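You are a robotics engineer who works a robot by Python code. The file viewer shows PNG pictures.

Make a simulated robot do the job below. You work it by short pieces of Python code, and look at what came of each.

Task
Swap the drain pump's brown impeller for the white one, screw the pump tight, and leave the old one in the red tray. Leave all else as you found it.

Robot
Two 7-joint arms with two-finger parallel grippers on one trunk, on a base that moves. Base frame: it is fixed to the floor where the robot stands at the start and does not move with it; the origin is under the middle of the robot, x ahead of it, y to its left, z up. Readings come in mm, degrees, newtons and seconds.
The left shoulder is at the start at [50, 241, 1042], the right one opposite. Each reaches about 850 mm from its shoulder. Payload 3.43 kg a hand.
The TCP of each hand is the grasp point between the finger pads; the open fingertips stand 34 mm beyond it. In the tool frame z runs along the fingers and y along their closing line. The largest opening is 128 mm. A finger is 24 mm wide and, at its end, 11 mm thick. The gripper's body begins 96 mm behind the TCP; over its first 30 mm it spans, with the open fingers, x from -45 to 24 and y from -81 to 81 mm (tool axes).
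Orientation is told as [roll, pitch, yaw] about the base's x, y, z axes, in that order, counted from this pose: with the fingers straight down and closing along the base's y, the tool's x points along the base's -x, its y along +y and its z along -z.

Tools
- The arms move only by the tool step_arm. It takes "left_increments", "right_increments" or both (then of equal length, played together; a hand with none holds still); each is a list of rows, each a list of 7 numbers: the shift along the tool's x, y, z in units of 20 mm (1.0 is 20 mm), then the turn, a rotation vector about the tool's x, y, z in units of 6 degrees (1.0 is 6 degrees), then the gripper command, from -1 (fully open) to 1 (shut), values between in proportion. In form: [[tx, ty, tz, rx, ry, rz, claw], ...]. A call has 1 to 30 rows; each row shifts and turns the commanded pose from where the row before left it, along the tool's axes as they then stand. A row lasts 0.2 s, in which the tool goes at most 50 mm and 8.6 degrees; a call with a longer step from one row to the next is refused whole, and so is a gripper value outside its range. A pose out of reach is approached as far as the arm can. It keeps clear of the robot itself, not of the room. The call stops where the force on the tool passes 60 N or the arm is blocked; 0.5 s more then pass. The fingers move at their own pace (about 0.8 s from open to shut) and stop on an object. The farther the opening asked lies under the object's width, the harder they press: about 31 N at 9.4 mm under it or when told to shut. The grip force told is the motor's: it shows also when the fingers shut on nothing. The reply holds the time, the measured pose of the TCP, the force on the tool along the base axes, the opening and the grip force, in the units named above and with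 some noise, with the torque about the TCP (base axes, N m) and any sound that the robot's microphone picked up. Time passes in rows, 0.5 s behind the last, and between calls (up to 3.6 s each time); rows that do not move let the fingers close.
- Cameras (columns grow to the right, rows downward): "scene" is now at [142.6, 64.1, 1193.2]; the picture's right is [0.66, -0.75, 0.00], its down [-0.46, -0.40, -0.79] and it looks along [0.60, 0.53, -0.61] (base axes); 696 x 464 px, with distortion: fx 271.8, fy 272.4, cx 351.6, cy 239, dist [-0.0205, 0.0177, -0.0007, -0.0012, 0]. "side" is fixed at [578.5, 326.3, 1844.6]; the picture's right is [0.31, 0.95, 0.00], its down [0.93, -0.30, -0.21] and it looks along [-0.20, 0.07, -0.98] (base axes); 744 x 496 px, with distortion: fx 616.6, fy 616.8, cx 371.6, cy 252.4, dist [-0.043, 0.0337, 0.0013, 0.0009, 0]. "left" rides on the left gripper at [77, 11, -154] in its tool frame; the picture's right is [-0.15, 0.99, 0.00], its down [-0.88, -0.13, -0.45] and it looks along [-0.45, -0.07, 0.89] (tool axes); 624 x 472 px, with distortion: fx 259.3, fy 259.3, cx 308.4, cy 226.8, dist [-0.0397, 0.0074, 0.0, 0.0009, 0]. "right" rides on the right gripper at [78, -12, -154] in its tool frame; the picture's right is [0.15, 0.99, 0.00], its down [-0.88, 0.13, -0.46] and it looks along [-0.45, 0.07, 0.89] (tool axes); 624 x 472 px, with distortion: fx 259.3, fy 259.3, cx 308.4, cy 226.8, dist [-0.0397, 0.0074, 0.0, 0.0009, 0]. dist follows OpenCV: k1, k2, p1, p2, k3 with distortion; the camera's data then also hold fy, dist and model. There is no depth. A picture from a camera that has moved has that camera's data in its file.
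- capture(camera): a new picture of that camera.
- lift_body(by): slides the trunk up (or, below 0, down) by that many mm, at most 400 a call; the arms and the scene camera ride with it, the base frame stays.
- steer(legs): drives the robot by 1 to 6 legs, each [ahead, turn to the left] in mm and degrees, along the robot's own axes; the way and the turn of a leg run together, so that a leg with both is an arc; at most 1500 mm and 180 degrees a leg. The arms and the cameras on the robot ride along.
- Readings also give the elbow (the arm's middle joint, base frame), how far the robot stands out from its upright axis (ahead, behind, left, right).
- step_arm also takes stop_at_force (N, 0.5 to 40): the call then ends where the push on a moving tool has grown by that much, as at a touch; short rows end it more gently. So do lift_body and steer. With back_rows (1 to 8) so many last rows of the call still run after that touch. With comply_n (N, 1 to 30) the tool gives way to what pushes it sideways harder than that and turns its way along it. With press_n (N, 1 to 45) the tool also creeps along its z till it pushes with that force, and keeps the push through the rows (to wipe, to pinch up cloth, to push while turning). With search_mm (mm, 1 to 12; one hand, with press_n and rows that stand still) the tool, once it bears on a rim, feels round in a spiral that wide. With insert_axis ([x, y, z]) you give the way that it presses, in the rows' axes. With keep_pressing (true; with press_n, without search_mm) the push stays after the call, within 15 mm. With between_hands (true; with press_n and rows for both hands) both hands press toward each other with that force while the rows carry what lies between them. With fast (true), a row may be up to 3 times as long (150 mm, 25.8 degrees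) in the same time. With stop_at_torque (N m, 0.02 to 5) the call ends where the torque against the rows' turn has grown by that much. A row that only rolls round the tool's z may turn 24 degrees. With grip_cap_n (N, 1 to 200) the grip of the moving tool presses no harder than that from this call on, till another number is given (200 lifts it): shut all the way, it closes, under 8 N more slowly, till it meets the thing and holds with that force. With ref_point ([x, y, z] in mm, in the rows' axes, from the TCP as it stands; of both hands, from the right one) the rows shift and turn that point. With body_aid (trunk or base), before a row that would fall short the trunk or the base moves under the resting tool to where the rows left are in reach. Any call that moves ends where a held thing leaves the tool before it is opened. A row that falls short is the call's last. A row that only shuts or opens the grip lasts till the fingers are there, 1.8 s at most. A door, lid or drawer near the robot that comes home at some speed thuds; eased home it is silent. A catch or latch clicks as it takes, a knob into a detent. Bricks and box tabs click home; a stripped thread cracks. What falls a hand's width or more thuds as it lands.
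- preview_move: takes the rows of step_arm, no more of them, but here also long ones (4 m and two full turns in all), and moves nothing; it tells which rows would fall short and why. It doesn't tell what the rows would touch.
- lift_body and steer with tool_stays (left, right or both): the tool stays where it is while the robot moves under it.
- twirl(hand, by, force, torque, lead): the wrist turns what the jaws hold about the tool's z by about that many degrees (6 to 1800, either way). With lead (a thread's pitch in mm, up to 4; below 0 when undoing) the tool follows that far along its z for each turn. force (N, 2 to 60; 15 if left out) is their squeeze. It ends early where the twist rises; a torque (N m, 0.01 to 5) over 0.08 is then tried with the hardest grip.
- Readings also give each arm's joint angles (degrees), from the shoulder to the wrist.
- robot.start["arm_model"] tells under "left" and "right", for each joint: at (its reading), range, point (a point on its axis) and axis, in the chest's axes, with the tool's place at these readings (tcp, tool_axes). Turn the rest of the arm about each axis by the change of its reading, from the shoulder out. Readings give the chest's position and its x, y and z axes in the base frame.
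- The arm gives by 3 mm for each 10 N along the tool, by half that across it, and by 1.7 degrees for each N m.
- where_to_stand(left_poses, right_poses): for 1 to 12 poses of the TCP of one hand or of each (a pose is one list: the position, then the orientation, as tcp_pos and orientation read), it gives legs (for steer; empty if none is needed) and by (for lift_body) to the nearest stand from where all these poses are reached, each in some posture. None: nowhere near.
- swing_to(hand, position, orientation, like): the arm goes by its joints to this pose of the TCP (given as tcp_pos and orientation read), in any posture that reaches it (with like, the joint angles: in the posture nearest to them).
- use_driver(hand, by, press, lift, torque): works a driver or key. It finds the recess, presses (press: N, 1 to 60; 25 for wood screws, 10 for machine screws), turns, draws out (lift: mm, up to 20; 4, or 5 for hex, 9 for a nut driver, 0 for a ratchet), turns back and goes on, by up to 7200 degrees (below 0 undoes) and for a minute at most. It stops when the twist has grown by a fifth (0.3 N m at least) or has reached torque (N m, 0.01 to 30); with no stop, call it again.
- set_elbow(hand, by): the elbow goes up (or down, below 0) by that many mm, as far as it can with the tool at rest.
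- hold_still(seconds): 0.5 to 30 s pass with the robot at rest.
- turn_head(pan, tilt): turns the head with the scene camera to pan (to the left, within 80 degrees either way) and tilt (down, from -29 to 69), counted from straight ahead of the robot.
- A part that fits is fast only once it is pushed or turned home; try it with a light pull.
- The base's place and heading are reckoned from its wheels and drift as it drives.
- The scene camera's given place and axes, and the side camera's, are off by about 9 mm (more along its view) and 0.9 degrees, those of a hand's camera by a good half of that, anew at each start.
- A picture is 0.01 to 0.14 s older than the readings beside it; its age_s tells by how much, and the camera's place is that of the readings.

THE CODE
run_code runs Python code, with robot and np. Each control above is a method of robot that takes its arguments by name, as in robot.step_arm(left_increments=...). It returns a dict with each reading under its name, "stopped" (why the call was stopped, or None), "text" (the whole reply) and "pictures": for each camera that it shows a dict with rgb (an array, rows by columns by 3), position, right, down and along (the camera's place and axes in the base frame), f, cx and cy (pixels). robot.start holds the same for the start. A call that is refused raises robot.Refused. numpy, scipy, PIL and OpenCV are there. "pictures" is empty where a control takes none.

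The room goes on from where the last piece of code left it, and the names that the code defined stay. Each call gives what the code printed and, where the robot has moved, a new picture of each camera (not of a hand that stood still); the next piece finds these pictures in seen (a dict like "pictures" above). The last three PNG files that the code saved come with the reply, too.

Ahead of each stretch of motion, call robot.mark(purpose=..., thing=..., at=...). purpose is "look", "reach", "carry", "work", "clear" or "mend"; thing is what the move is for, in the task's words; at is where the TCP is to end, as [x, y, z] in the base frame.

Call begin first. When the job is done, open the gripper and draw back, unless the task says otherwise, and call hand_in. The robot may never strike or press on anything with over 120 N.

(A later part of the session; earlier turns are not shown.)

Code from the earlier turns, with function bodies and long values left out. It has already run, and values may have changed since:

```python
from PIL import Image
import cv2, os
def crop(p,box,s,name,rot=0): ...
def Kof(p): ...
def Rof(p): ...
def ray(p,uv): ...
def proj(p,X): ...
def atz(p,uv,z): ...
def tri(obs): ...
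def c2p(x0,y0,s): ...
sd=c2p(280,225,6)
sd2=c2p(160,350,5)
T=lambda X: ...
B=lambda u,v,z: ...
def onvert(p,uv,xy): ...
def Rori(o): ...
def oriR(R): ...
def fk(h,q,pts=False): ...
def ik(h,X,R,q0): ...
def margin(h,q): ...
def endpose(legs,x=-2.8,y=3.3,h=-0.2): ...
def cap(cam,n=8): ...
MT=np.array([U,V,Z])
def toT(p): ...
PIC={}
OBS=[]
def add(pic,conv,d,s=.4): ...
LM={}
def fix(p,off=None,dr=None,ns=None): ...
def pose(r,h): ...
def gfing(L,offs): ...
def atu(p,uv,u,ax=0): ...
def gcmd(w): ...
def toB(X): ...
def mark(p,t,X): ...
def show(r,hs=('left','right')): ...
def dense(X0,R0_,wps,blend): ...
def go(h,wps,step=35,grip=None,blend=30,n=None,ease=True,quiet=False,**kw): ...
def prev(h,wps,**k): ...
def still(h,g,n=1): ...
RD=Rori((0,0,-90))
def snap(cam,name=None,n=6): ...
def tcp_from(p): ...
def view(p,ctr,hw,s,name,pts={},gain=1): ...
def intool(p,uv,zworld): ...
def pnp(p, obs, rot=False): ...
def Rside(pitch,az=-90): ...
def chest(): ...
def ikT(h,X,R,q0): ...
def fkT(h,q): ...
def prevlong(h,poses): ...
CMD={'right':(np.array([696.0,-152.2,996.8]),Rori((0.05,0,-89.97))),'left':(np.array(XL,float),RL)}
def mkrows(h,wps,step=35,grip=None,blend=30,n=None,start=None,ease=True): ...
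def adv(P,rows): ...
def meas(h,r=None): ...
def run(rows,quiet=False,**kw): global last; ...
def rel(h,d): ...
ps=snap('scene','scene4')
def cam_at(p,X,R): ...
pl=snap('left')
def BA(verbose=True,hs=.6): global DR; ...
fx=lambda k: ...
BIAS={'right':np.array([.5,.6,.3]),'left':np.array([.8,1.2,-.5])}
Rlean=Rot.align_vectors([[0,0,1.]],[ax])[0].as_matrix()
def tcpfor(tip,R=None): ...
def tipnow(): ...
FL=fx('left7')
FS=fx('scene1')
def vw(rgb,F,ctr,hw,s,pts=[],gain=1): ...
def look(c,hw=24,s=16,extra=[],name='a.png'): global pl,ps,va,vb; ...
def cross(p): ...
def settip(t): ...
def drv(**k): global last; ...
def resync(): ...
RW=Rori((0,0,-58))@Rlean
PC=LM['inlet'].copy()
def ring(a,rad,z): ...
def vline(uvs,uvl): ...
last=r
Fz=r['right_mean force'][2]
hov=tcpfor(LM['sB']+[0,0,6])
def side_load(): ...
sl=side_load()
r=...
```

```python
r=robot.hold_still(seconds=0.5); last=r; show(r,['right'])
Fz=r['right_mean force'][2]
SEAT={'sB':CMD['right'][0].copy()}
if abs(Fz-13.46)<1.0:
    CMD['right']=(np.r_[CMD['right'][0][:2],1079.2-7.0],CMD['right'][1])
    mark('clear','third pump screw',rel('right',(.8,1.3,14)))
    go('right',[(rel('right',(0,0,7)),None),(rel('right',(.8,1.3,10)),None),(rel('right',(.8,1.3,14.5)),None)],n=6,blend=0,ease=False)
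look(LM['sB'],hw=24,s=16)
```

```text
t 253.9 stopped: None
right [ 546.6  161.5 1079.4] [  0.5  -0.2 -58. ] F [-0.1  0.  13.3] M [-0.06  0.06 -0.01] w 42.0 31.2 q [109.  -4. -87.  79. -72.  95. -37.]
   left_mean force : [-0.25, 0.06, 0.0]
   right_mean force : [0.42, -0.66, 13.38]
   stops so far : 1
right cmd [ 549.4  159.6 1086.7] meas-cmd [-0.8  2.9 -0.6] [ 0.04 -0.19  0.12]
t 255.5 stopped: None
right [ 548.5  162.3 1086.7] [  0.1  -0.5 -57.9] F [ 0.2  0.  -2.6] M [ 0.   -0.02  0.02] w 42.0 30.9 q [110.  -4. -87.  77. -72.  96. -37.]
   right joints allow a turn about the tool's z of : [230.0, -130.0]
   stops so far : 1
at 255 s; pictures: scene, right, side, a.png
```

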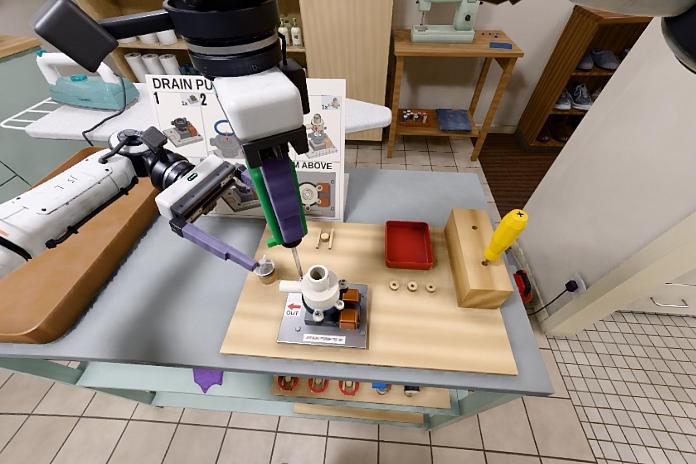

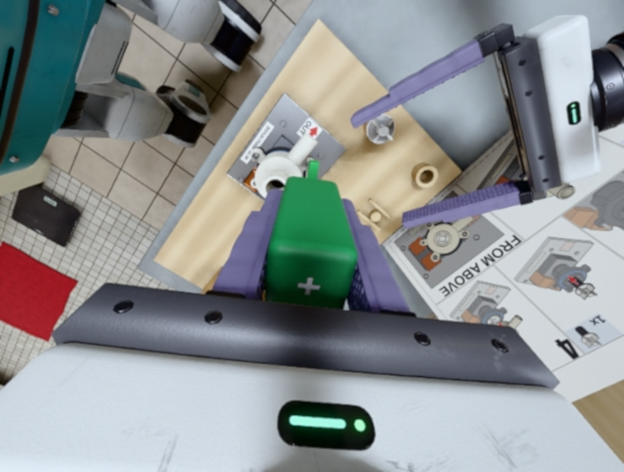

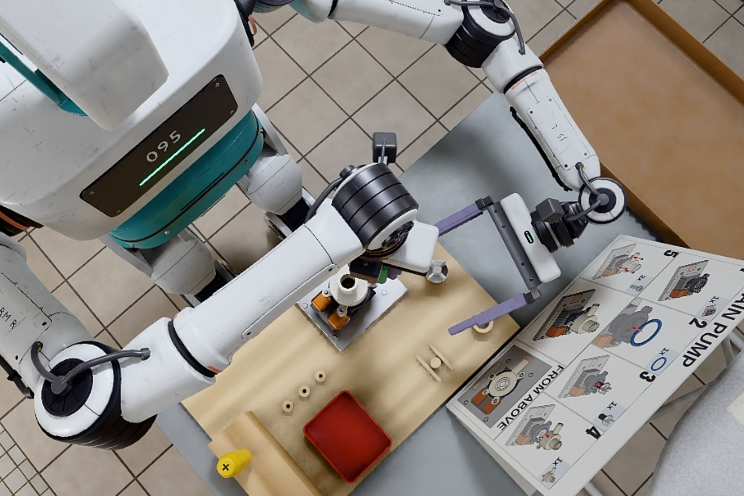

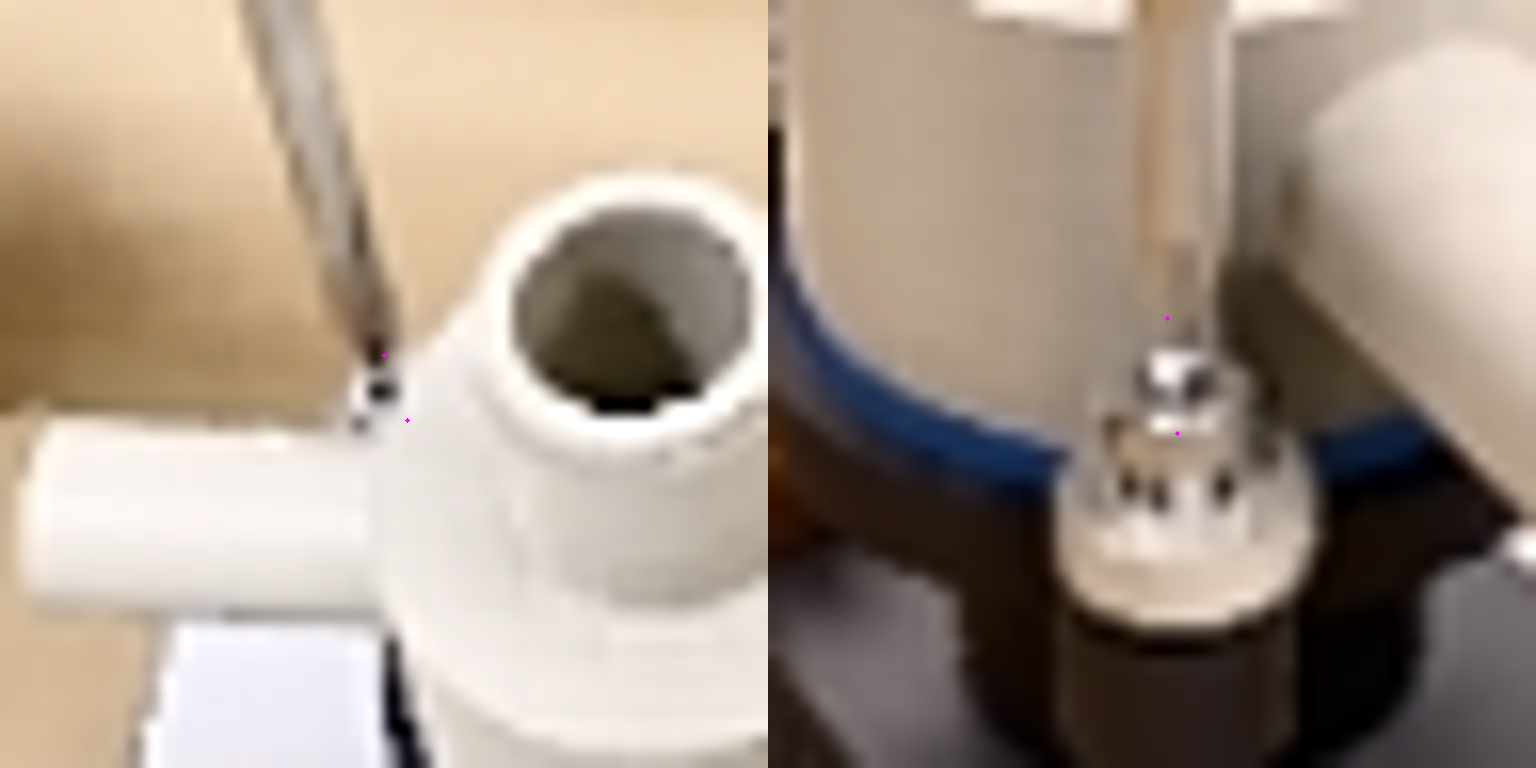

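```python
PIC['left8']=pl; PIC['scene8']=ps; PIC['right8']=snap('right')
FD=fx('side0')
def circ(c,r,z,n=36,a0=0,a1=360):
    a=np.radians(np.linspace(a0,a1,n,endpoint=False)); return np.stack([c[0]+r*np.cos(a),c[1]+r*np.sin(a),np.full(n,z)],1)
# rails
v7=c2p(180,70,6); s1=c2p(245,215,7)
for n,(a,b) in {'railL near':(v7(481,1157),sd(898,720)),'railL far':(v7(207,1273),sd(1032,868)),'railR near':(v7(448,1050),sd(824,790))}.items(): print(n,tri([(FL,np.array(a)),(FD,np.array(b))]))
for uv in [(925,200),(1162,470),(950,668),(713,402)]: print('tray',atz(FD,sd2(*uv),854))
print('tray rim',tri([(FL,np.array(v7(400,438))),(FD,np.array(sd2(716,402)))]))
model=np.vstack([circ(PC,28,941),circ(PC,14,967.9),circ(PC,14,941),circ(PC,28,905),circ(LM['sB'],8,911,18),circ(LM['sB'],8,905,18)])
a,_=vw(PIC['left7']['rgb'],FL,PC+[0,0,-40],52,10,model)
W_=LM['white']; m2=np.vstack([circ(W_,18,869),circ(W_,5.2,884.7,12),[W_+[18*np.cos(t),18*np.sin(t),0] for t in np.radians([0,90,180,270])]])
b,_=vw(PIC['left7']['rgb'],FL,W_+[0,0,-10],52,10,m2)
Image.fromarray(np.hstack([a,b])).save('a.png')
m3=np.vstack([m2,circ(W_,16,850.8),circ(W_,16,829.3)])
a,_=vw(PIC['scene0']['rgb'],fx('scene0'),W_+[0,0,-25],20,20,m3); b,_=vw(PIC['left0']['rgb'],fx('left0'),W_+[0,0,-25],20,20,m3); c,_=vw(PIC['side0']['rgb'],FD,W_,20,20,m2);d,_=vw(PIC['scene1']['rgb'],FS,W_+[0,0,-25],20,20,m3)
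Image.fromarray(np.vstack([np.hstack([a,b]),np.hstack([c,d])])).save('b.png')
crop(PIC['right8'],(400,190,624,370),6,'c.png')
```

```text
railL near (array([677.2 , 165.62, 834.25]), [array([-0.4,  0.2]), array([-0.2, -0.2])])
railL far (array([731.95, 165.3 , 831.85]), [array([ 0.8, -0.4]), array([0.5, 0.3])])
railR near (array([677.07, 137.81, 835.4 ]), [array([-0.4,  0.2]), array([-0.3, -0.2])])
tray [637.43  16.81 854.  ]
tray [747.98  15.56 854.  ]
tray [746.55 -72.27 854.  ]
tray [638.16 -73.28 854.  ]
tray rim (array([637.75, -72.71, 852.93]), [array([-0.6,  0.2]), array([-0.4, -0.5])])
at 255 s; pictures: b.png, c.png
```

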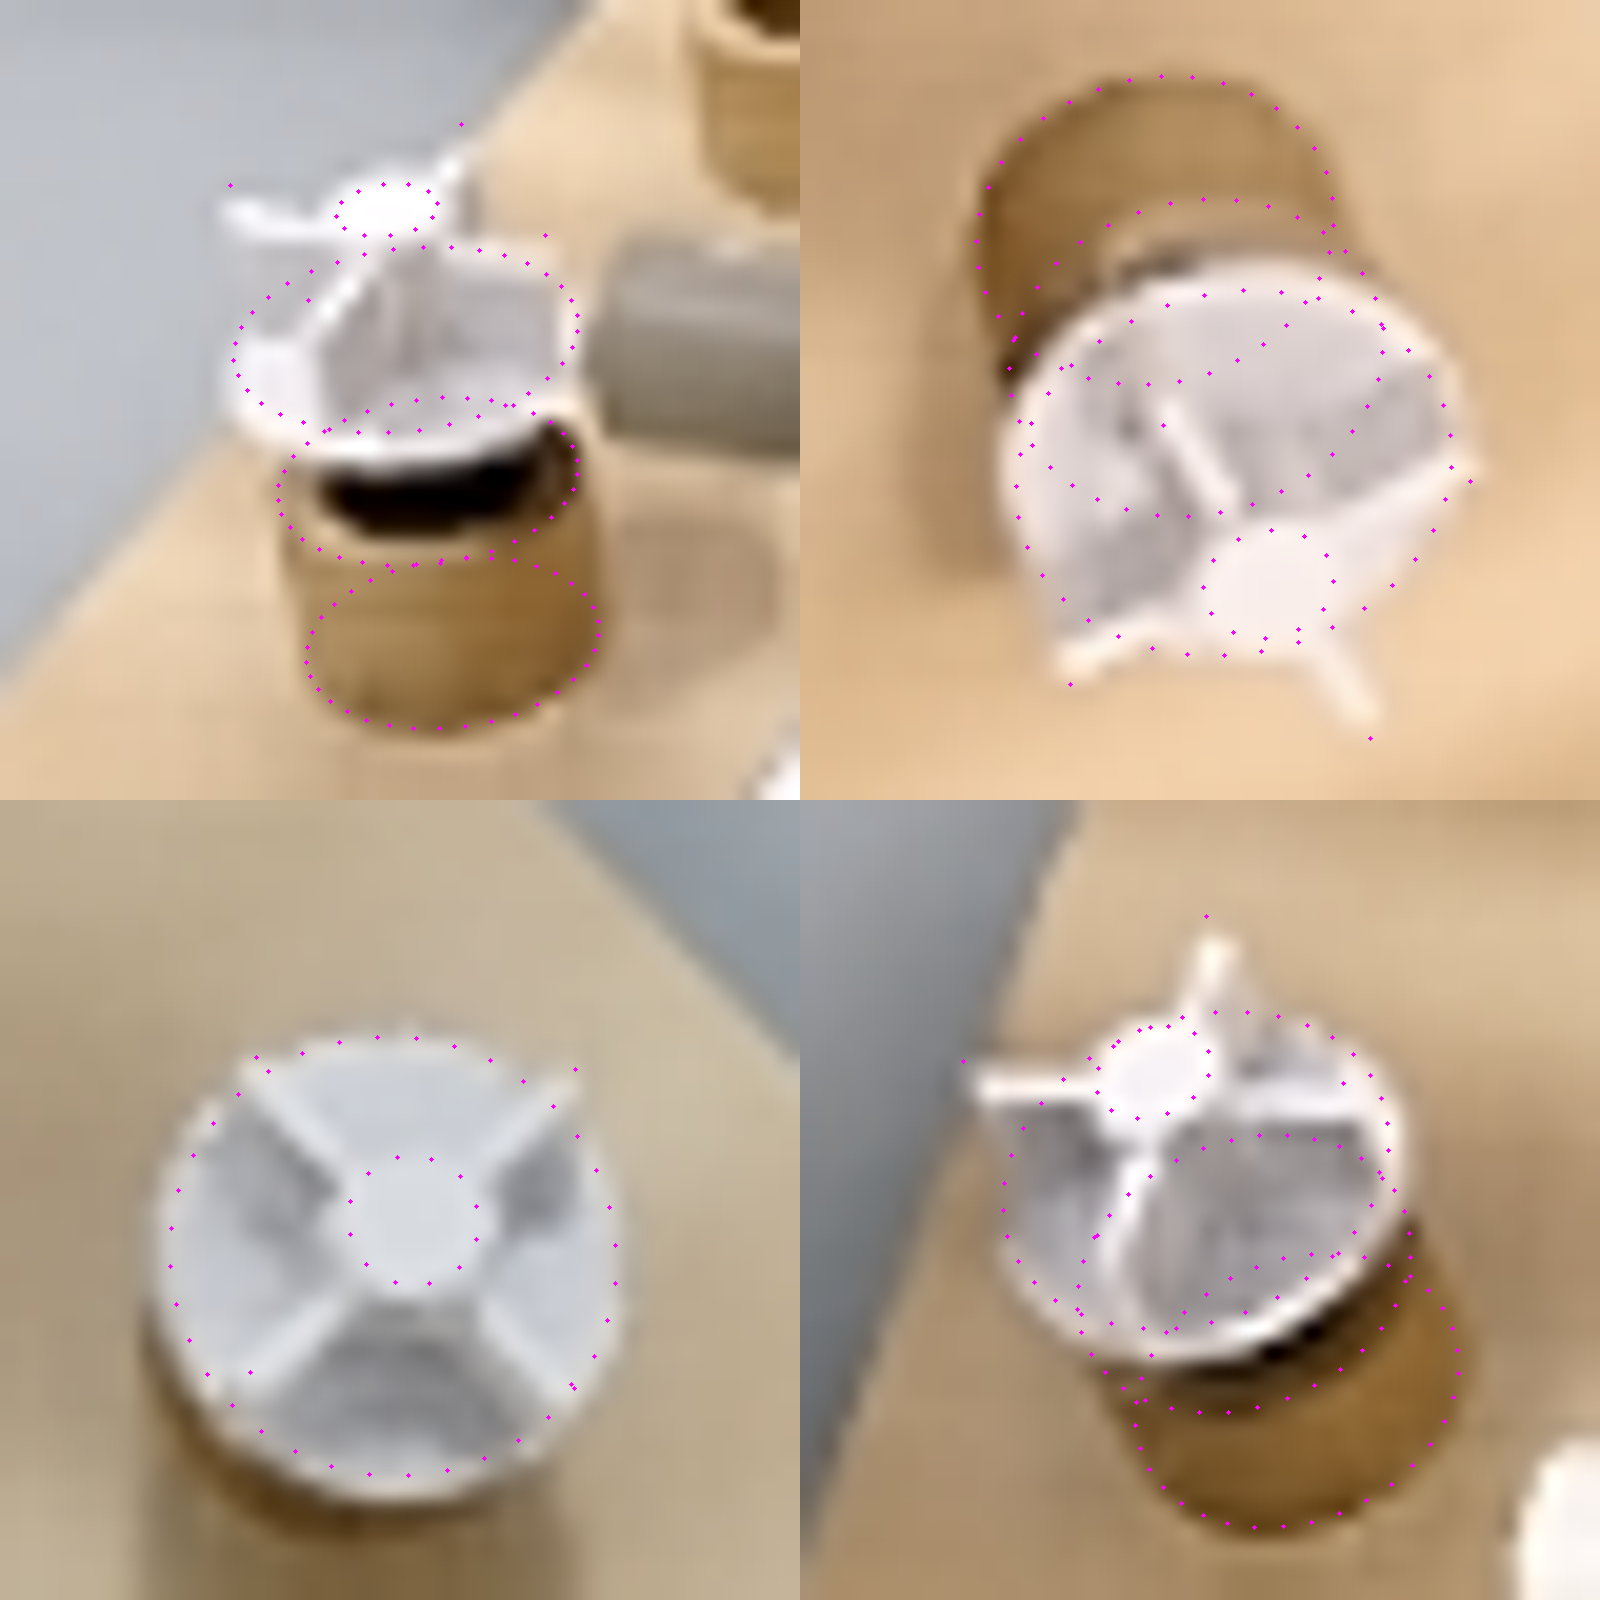

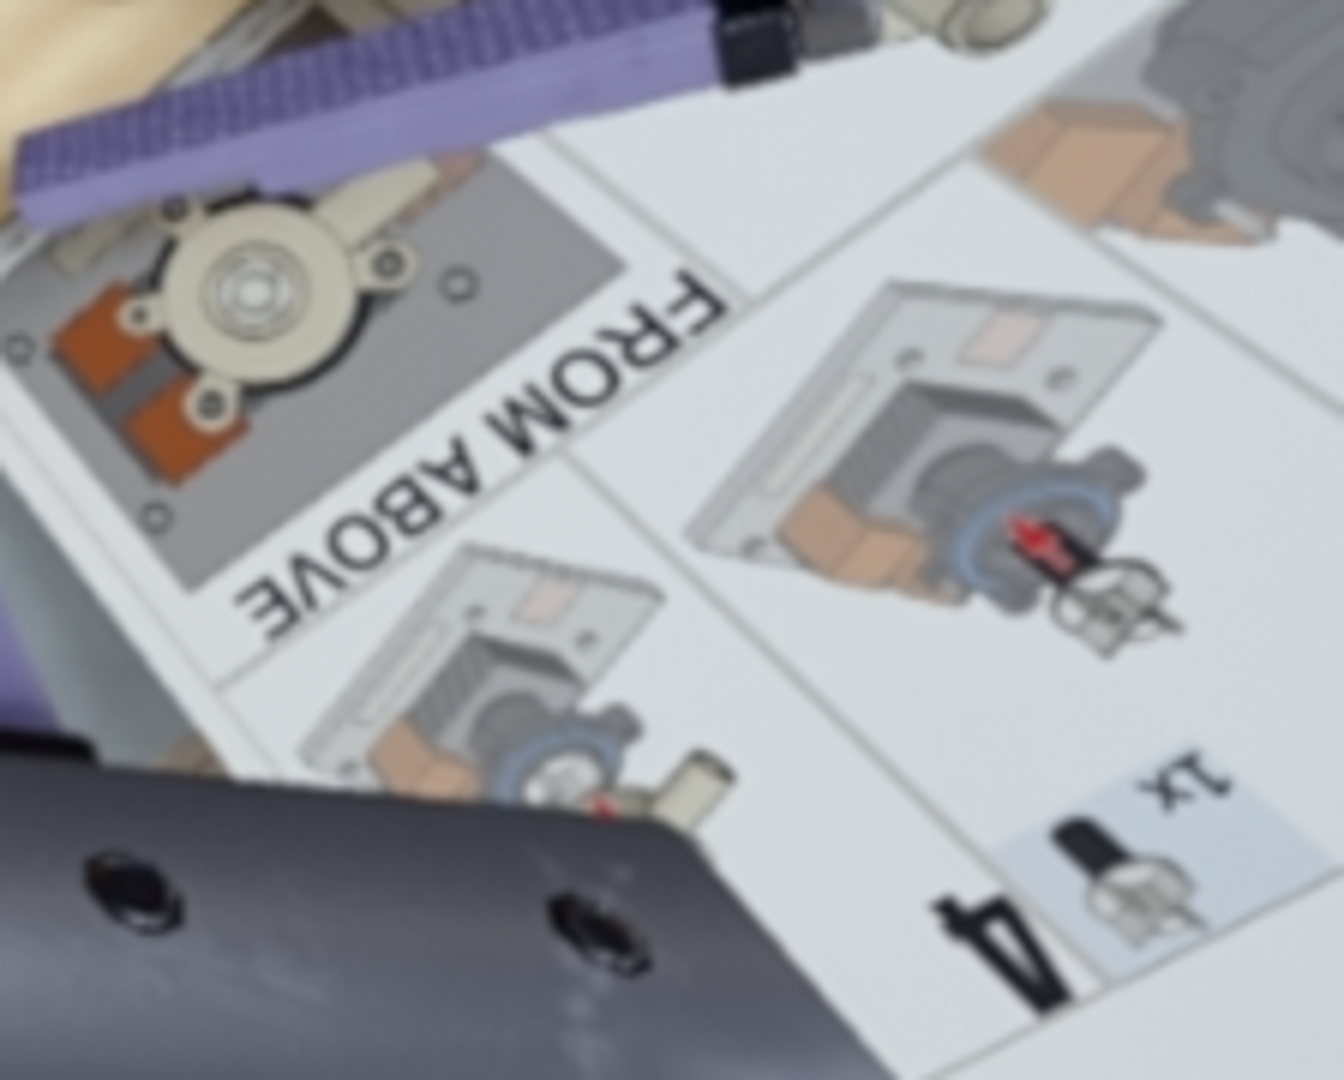

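View /workdir/runs/start0/a.png

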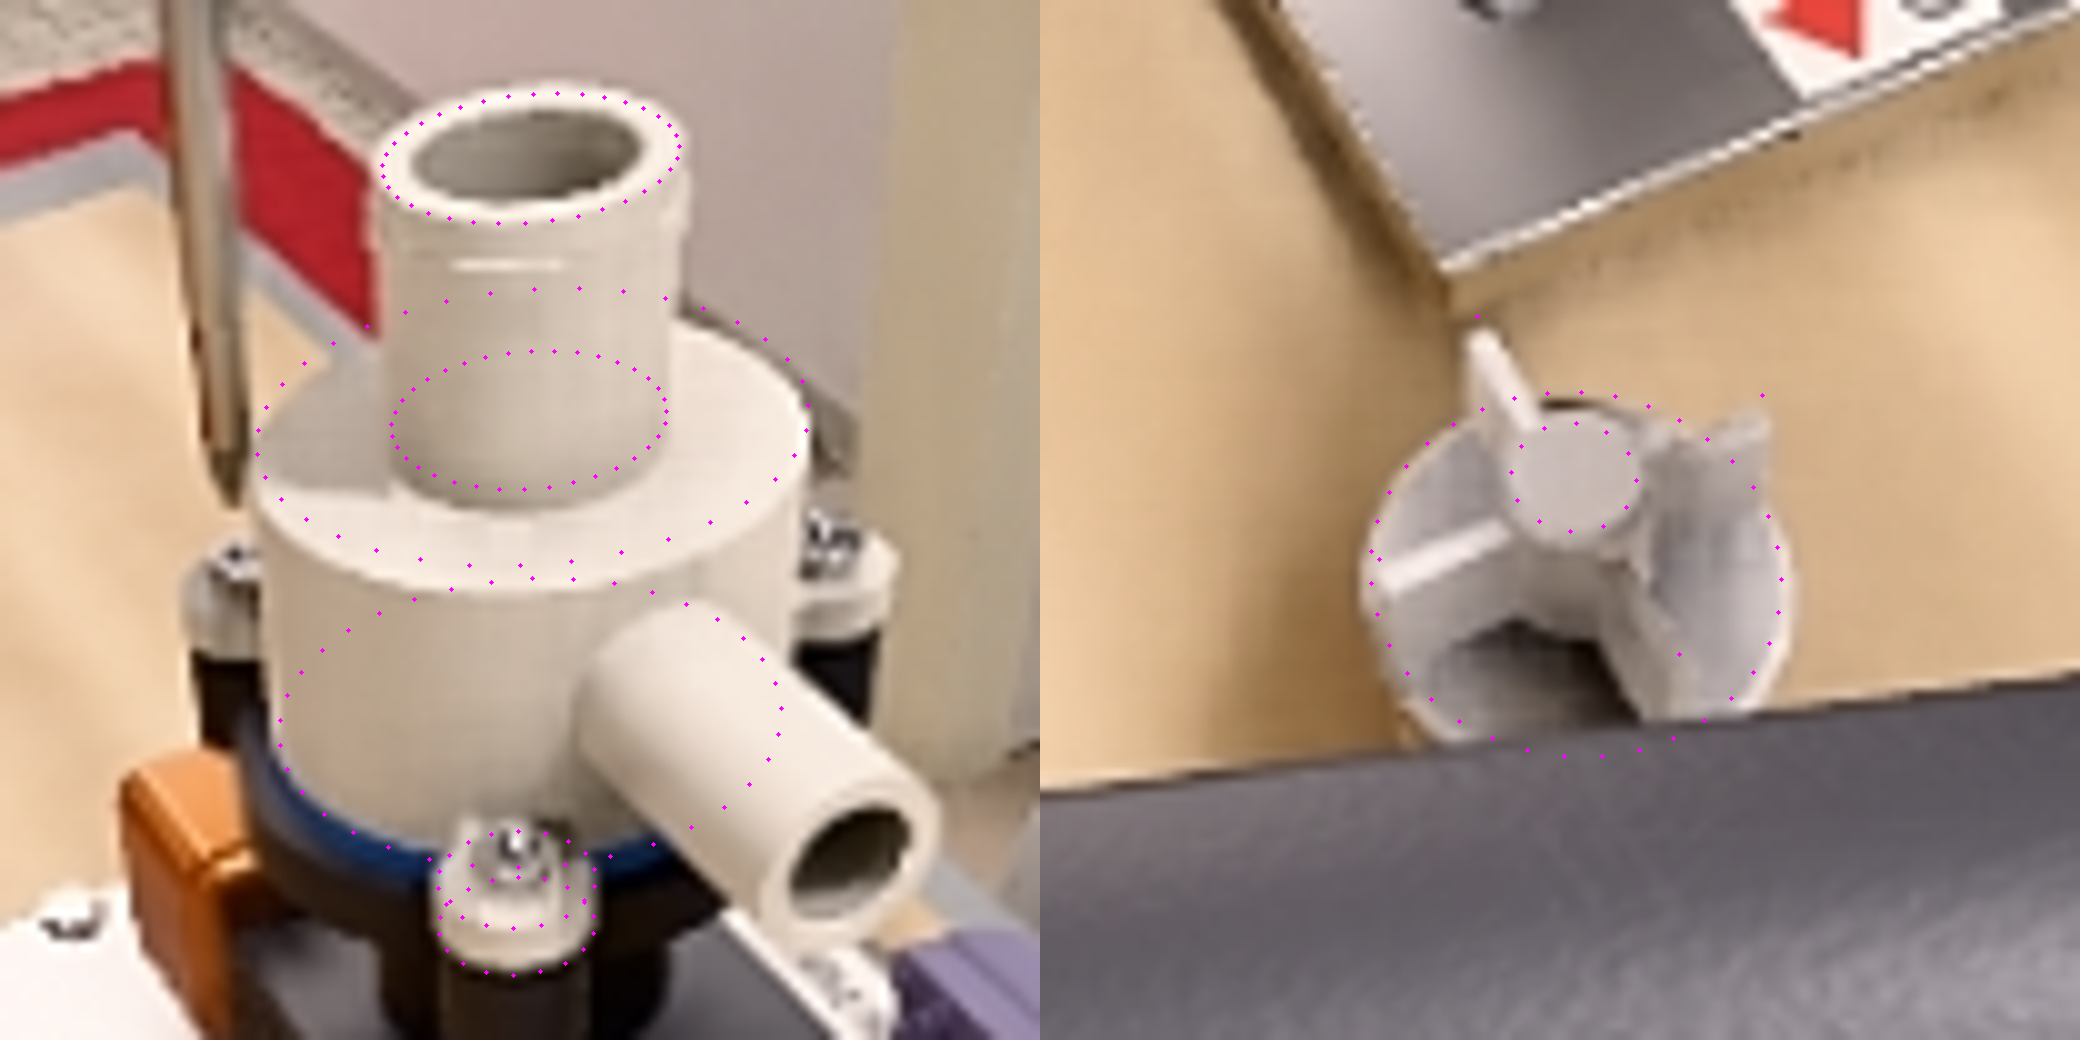

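```python
print('sheet top',tri([(fx('scene0'),np.array(c2p(230,65,6)(985,97))),(FS,np.array(c2p(140,70,6)(1236,60)))]))
print('sheet bot',tri([(FD,np.array([446.,405])),(FS,np.array(c2p(140,70,6)(1216,912)))]))
RH=Rori((0,0,60)); RW=RD@Rlean
PARK=np.array([510,-120,1145.])
def ltcp(X): return np.array(X,float)-BIAS['left']
rr=mkrows('right',[(rel('right',(12,4,62)),None),(PARK,RW)],step=36,blend=25)
hv=ltcp([PC[0],PC[1],1018])
rl=mkrows('left',[((585,195,1028),Rside(56,-114)),(hv,RH)],step=38,grip=gcmd(78),blend=60)
rl=still('left',-1.,5)+rl; rr=rr+still('right',1.,len(rl)-len(rr))
print(len(rl),robot.preview_move(left_increments=rl,right_increments=rr)['text'])
mark('reach','pump housing',ltcp([PC[0],PC[1],952]))
run({'left':rl,'right':rr})
pl=snap('left','left9')
va=view(pl,PC+[0,0,-30],(80,80),7,'a.png',{'i':circ(PC,14.5,968.7),'p':LM['pin'],'s':[LM[k]+[0,0,4.5] for k in('sF','sR','sB')],'pl':[LM[k] for k in ('plFR','plBR','plFL','b1','b3')]})
```

```text
sheet top (array([ 914.93,  118.2 , 1081.44]), [array([ 0., -0.]), array([-0.,  0.])])
sheet bot (array([766.56, 119.42, 822.91]), [array([-0.1,  0.1]), array([-0.1, -0. ])])
17 every row is in reach
left cmd [ 528.1  126.2 1018.5] meas-cmd [0.8 0.3 0.3] [ 0.16 -0.1   0.03]
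right cmd [ 510. -120. 1145.] meas-cmd [-3.4  1.8 -0.2] [ 0.11 -0.44 -0.17]
t 259.5 stopped: None
left [ 528.6  126.  1018.3] [ 0.1 -0.1 59.9] F [-0.   0.2 -0.4] M [0.01 0.03 0.03] w 77.5 0.1 q [ 92.  25. -79. 111. -83. 101. -34.]
right [ 505.4 -117.4 1145.2] [  0.3  -0.3 -90.2] F [-1.1 -0.4 -3.2] M [ 0.   -0.01  0.01] w 42.0 31.3 q [121.  47. -86. 115. -59. 104. -15.]
   left joints allow a turn about the tool's z of : [130.0, -210.0]
   right joints allow a turn about the tool's z of : [210.0, -160.0]
   stops so far : 1
a.png c2p (229, 103, 7)
at 260 s; pictures: scene, right, left, side, a.png
```

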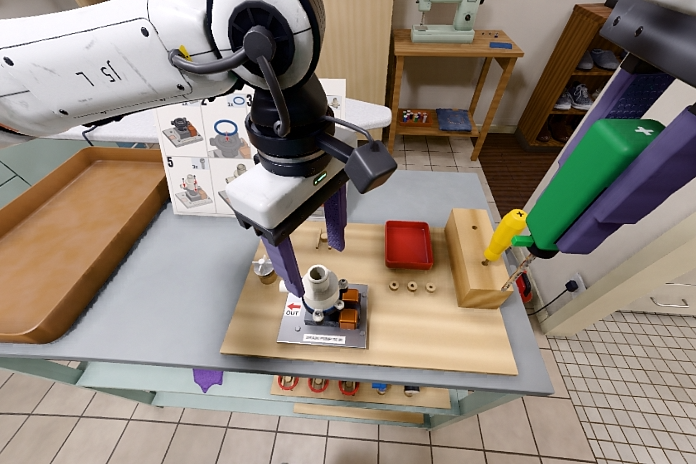

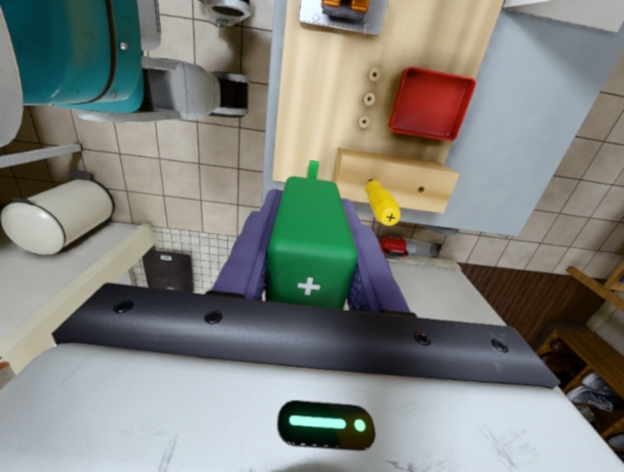

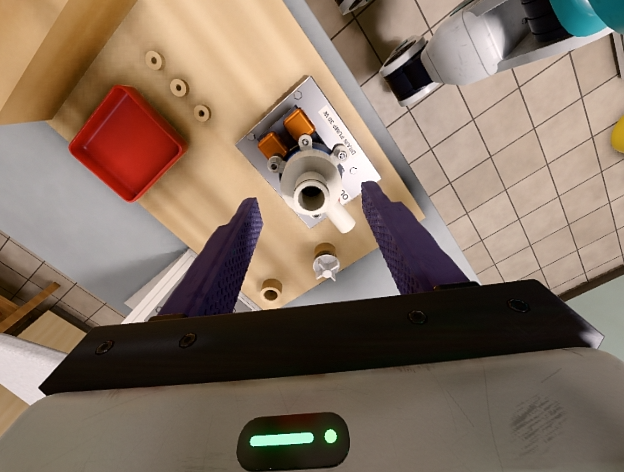

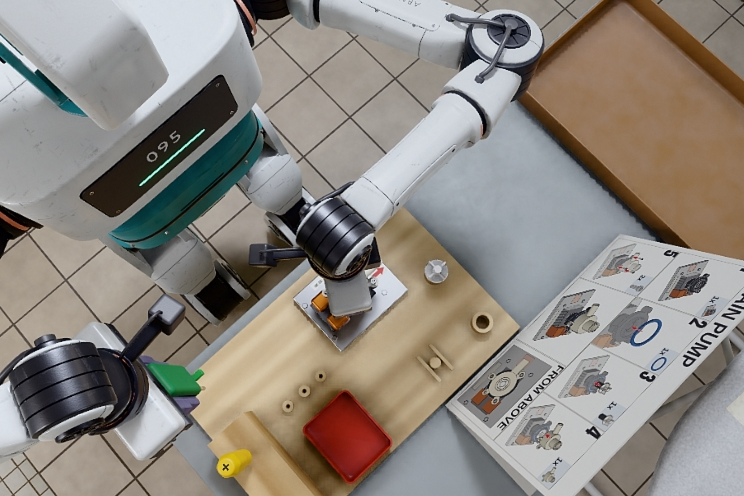

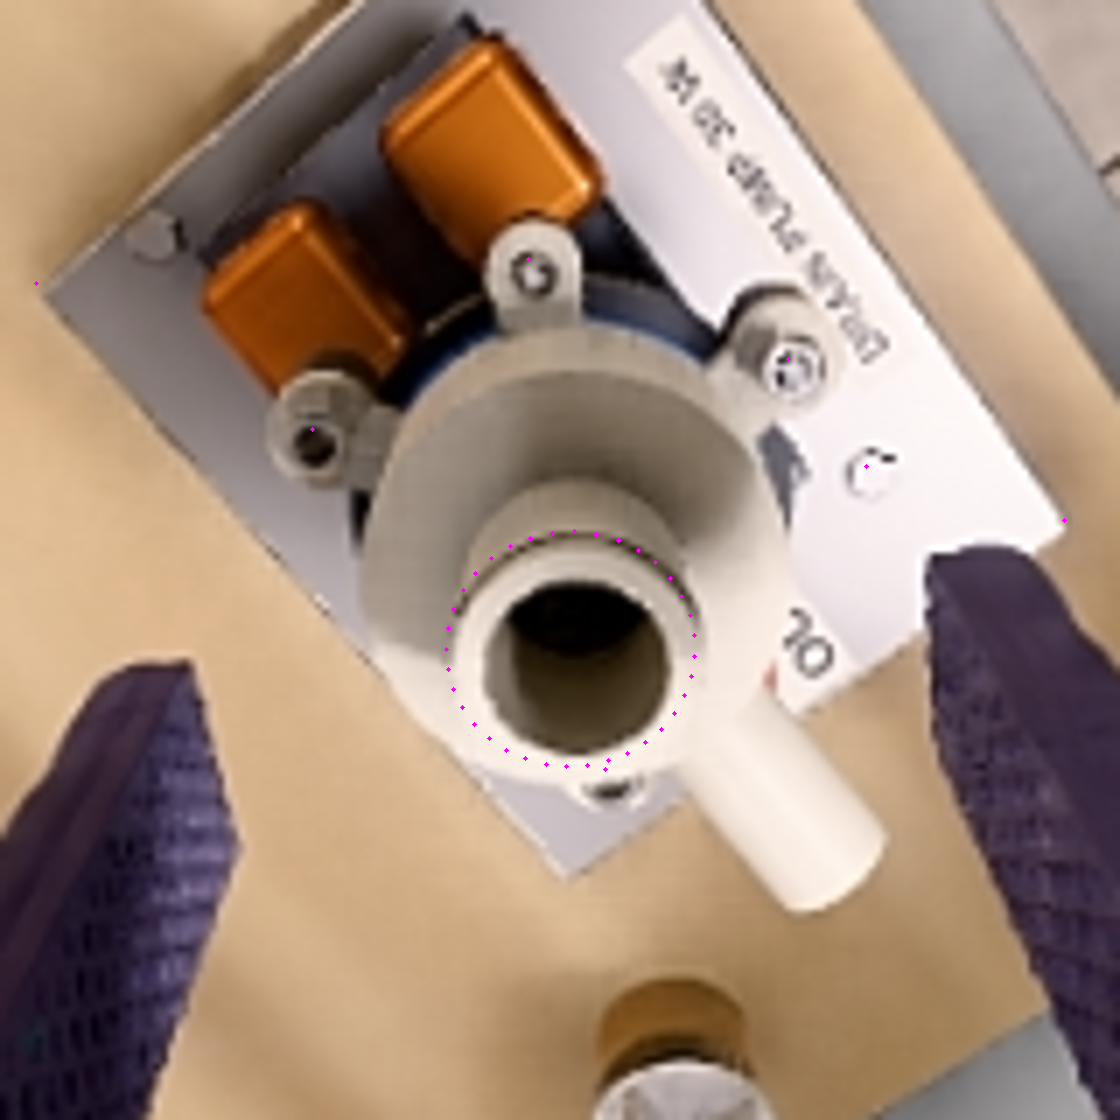

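```python
def blob(p,uv,rad=3):
    x,y=int(round(uv[0])),int(round(uv[1])); g=cv2.GaussianBlur(p['rgb'].astype(float).mean(2),(0,0),.7)
    w=g[y-4:y+5,x-4:x+5]; j,i=np.unravel_index(w.argmin(),w.shape); x+=i-4;y+=j-4
    w=g[y-rad:y+rad+1,x-rad:x+rad+1]; w=np.clip((w.min()*.35+w.max()*.65)-w,0,None); yy,xx=np.mgrid[y-rad:y+rad+1,x-rad:x+rad+1]
    return np.array([(w*xx).sum()/w.sum(),(w*yy).sum()/w.sum()])
def truepose(p,ob):
    x,rms,F=pnp(p,ob,True); X,R=tcp_from(p); f0=fix(p)
    D=Rof(F)@Rof(f0).T; Xt=F['position']+D@(X-f0['position']); Rt=D@R
    print('pnp',x,rms.round(2),'TCP',Xt,oriR(Rt),'minus cmd',Xt-CMD[p['cam']][0]); return F,Xt,Rt
ob={k:blob(pl,proj(fix(pl),LM[k])) for k in('h1','h2','h3')}
ob.update({k:np.array(va(*uv)) for k,uv in {'plBR':(40,295),'plBL':(568,880),'pin':(534,274),'b1':(872,474),'plFL':(1068,527)}.items()})
F9,Xt,Rt=truepose(pl,ob)
for k,uv in ob.items(): OBS.append(('left9',k,uv,.4))
c=atz(F9,va(576,668),968.7); print('inlet',c,Rt.T@(c-Xt))
print(atz(F9,va(314,445),919),atz(F9,va(794,371),919))
a,_=vw(pl['rgb'],F9,[650,250,860],60,9,np.vstack([circ(LM['white'],5.5,884.7,12),circ(LM['cup'],10,850.8,16)])); Image.fromarray(a).save('a.png')
```

```text
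pnp [-0.37 -1.69 -0.05 -0.01  0.05 -0.2 ] 0.16 TCP [ 528.9   125.23 1019.1 ] [-0.07 -0.25 59.97] minus cmd [ 0.79 -1.    0.6 ]
inlet [529.23 127.47 968.7 ] [-1.88  0.9  50.41]
[548.63  94.33 919.  ] [490.98 127.42 919.  ]
at 260 s; pictures: a.png
```

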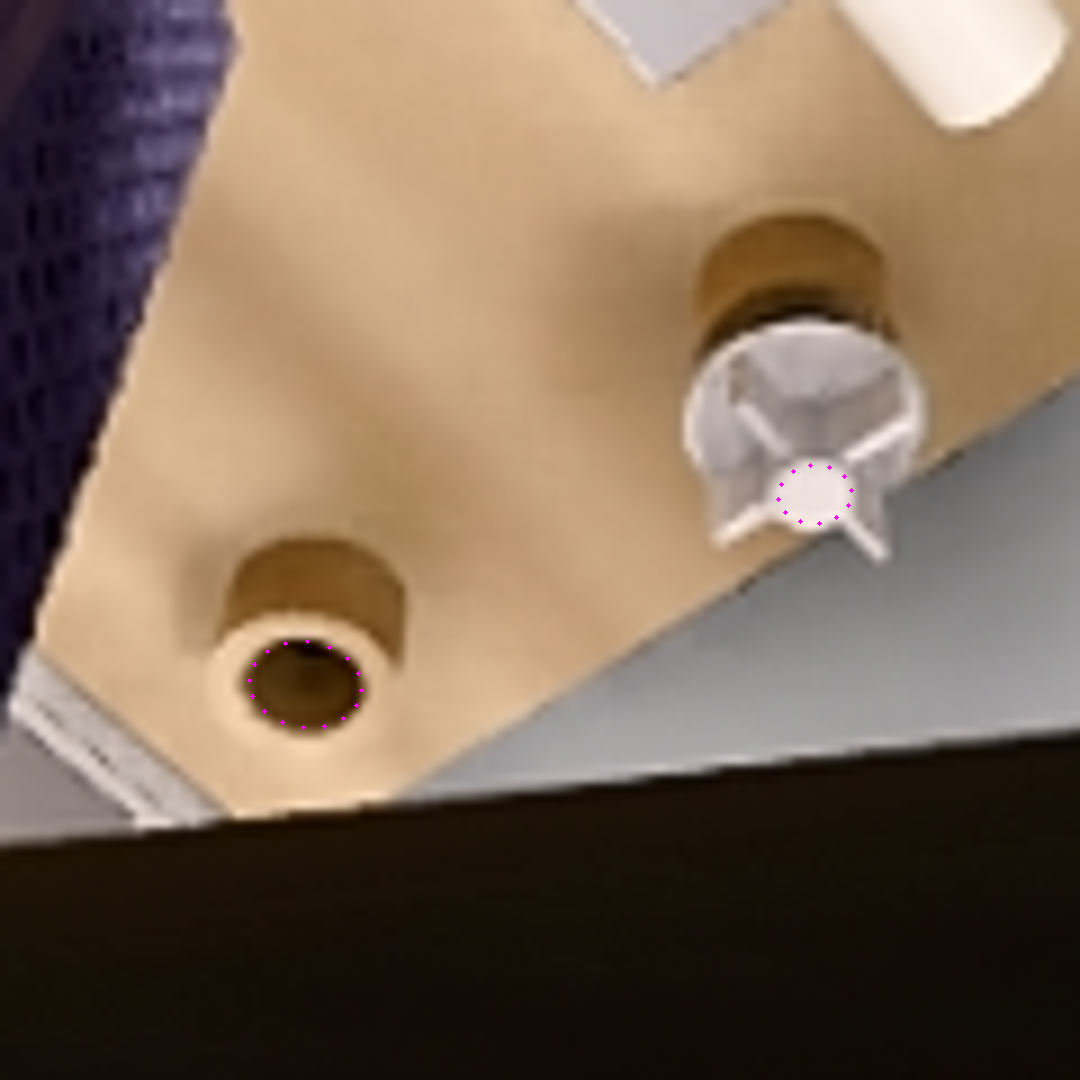

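```python
BIAS['left']=np.array([.8,-1.0,.6]); PC=np.array([529.1,127.4,968.])
GH=ltcp([PC[0],PC[1],952.5])
go('left',[(GH+[0,0,35],RH),(GH,RH)],n=6,blend=15)
PIC['left10']=snap('left')
r=run({'left':still('left',1.,1)},grip_cap_n=22)
PIC['left11']=pl=snap('left')
a=Image.fromarray(PIC['left10']['rgb']).crop((240,130,390,280)).resize((900,900),Image.BICUBIC); b=Image.fromarray(pl['rgb']).crop((240,130,390,280)).resize((900,900),Image.BICUBIC)
Image.fromarray(np.hstack([a,b])).save('a.png')
```

```text
left cmd [528.3 128.4 951.9] meas-cmd [ 0.3  1.8 -0.3] [ 0.1  -0.08  0.03]
t 261.2 stopped: None
left [528.5 130.4 951.5] [ 0.1  0.  59.9] F [ 0.4  0.1 -0.5] M [ 0.04 -0.02 -0.02] w 77.5 0.1 q [ 86.  26. -84. 113. -92.  95. -35.]
   left joints allow a turn about the tool's z of : [130.0, -210.0]
   stops so far : 1
left cmd [528.3 128.4 951.9] meas-cmd [ 0.5  1.6 -0.5] [ 0.04 -0.05  0.03]
t 262.3 stopped: None
left [528.1 129.6 951.2] [ 0.1  0.  59.9] F [ 0.9  0.3 -0.1] M [ 0.   -0.02  0.  ] w 56.5 21.3 q [ 86.  26. -84. 113. -92.  95. -35.]
   left_mean force : [0.25, -0.14, 0.02]
   right_mean force : [-0.2, -0.16, -3.27]
   left joints allow a turn about the tool's z of : [130.0, -210.0]
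   stops so far : 1
at 262 s; pictures: scene, left, side, a.png
```

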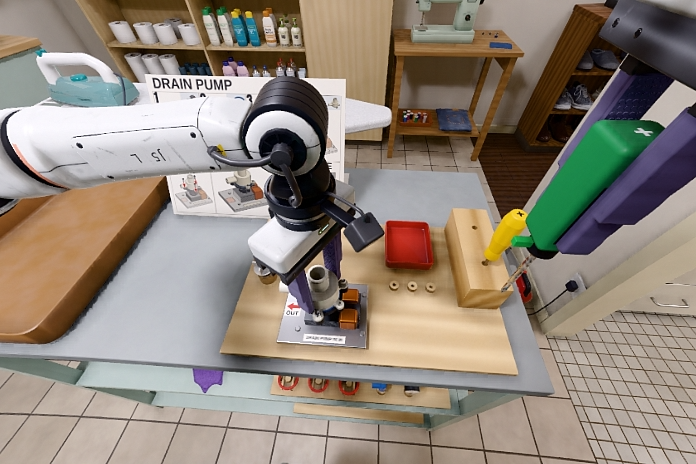

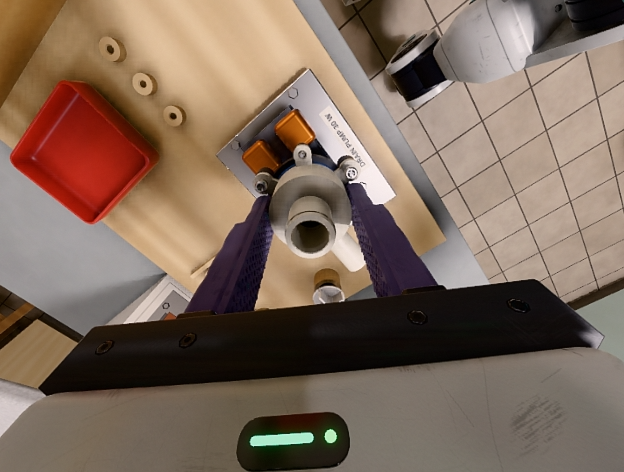

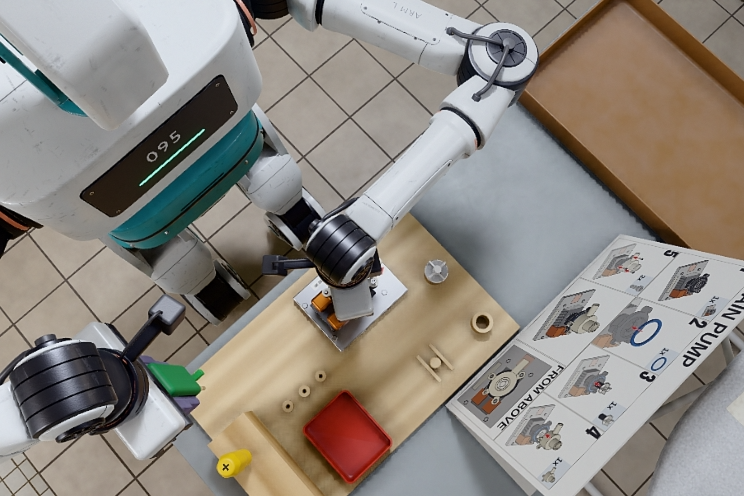

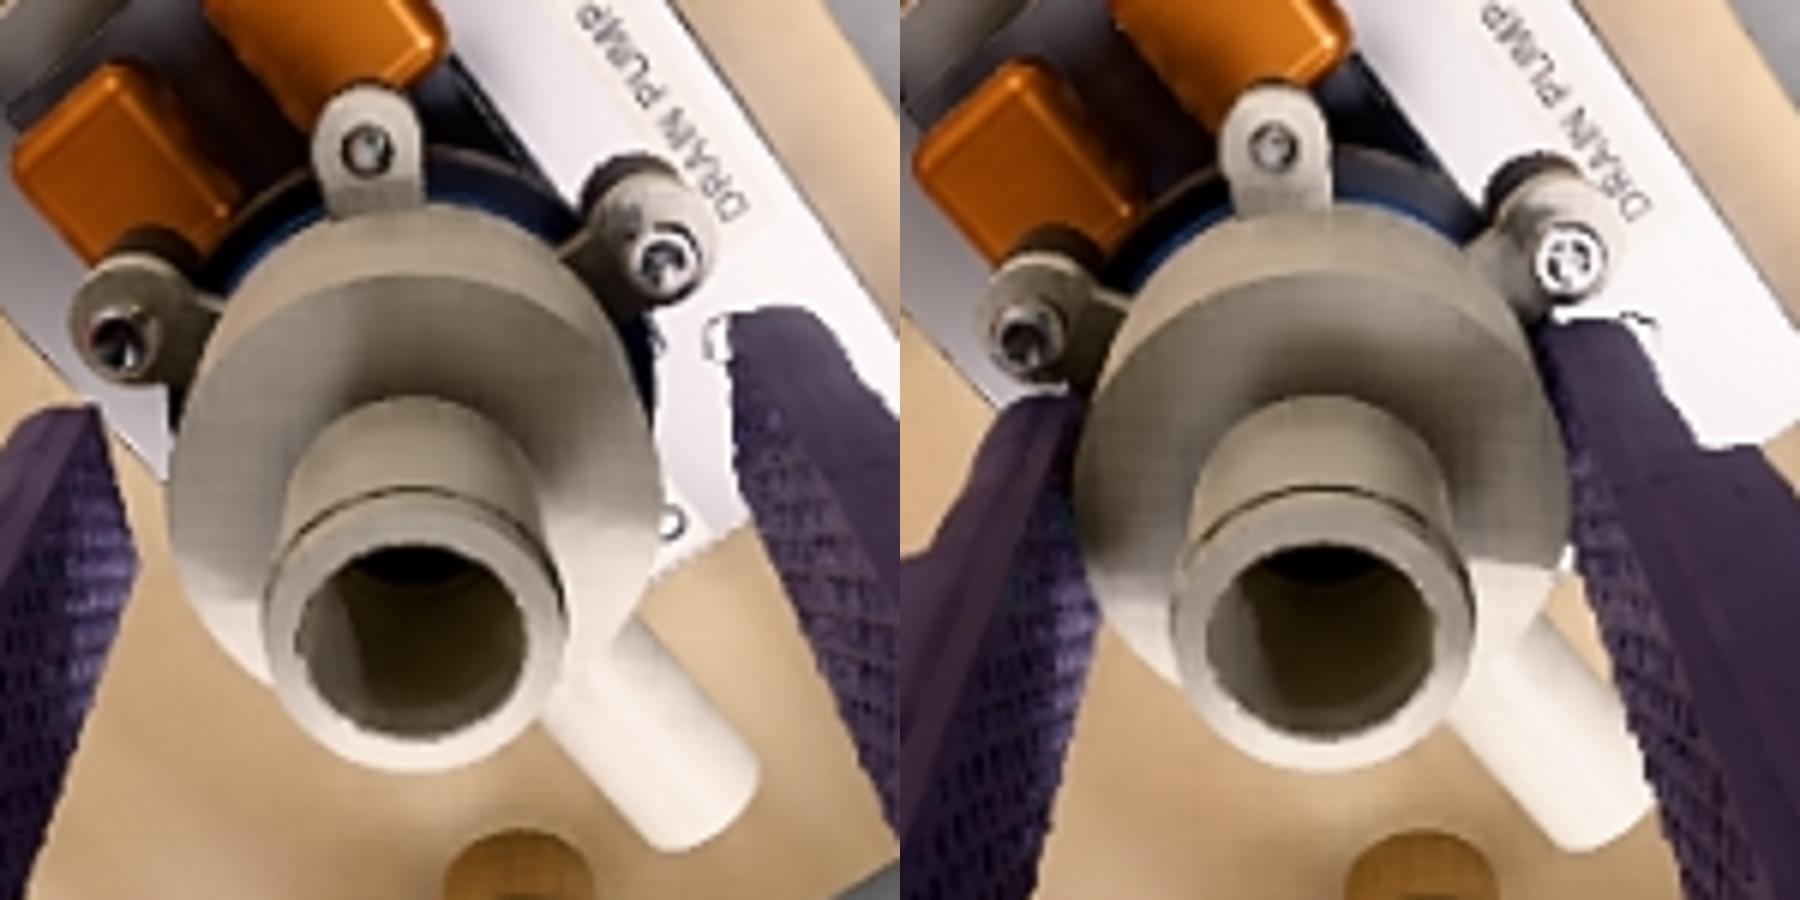

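```python
mark('carry','pump housing',GH+[0,0,42])
r=go('left',[(GH+[0,0,42],RH)],n=10,stop_at_force=10)
PIC['left12']=pl=snap('left'); PIC['scene12']=ps=snap('scene')
a=Image.fromarray(pl['rgb']).crop((240,110,390,260)).resize((900,900),Image.BICUBIC); b,_=vw(ps['rgb'],FS,[529,127,930],45,10,gain=1.3)
Image.fromarray(np.hstack([a,b])).save('a.png')
```

```text
left cmd [528.3 128.4 993.9] meas-cmd [ 1.1  0.6 -0.6] [ 0.06 -0.04 -0.02]
t 264.7 stopped: None
left [529.1 129.5 993.3] [ 0.1  0.  59.9] F [-0.3 -0.3  0.3] M [0.01 0.02 0.  ] w 56.5 20.5 q [ 90.  26. -80. 112. -87.  99. -34.]
   left joints allow a turn about the tool's z of : [130.0, -210.0]
   stops so far : 1
at 265 s; pictures: scene, left, side, a.png
```

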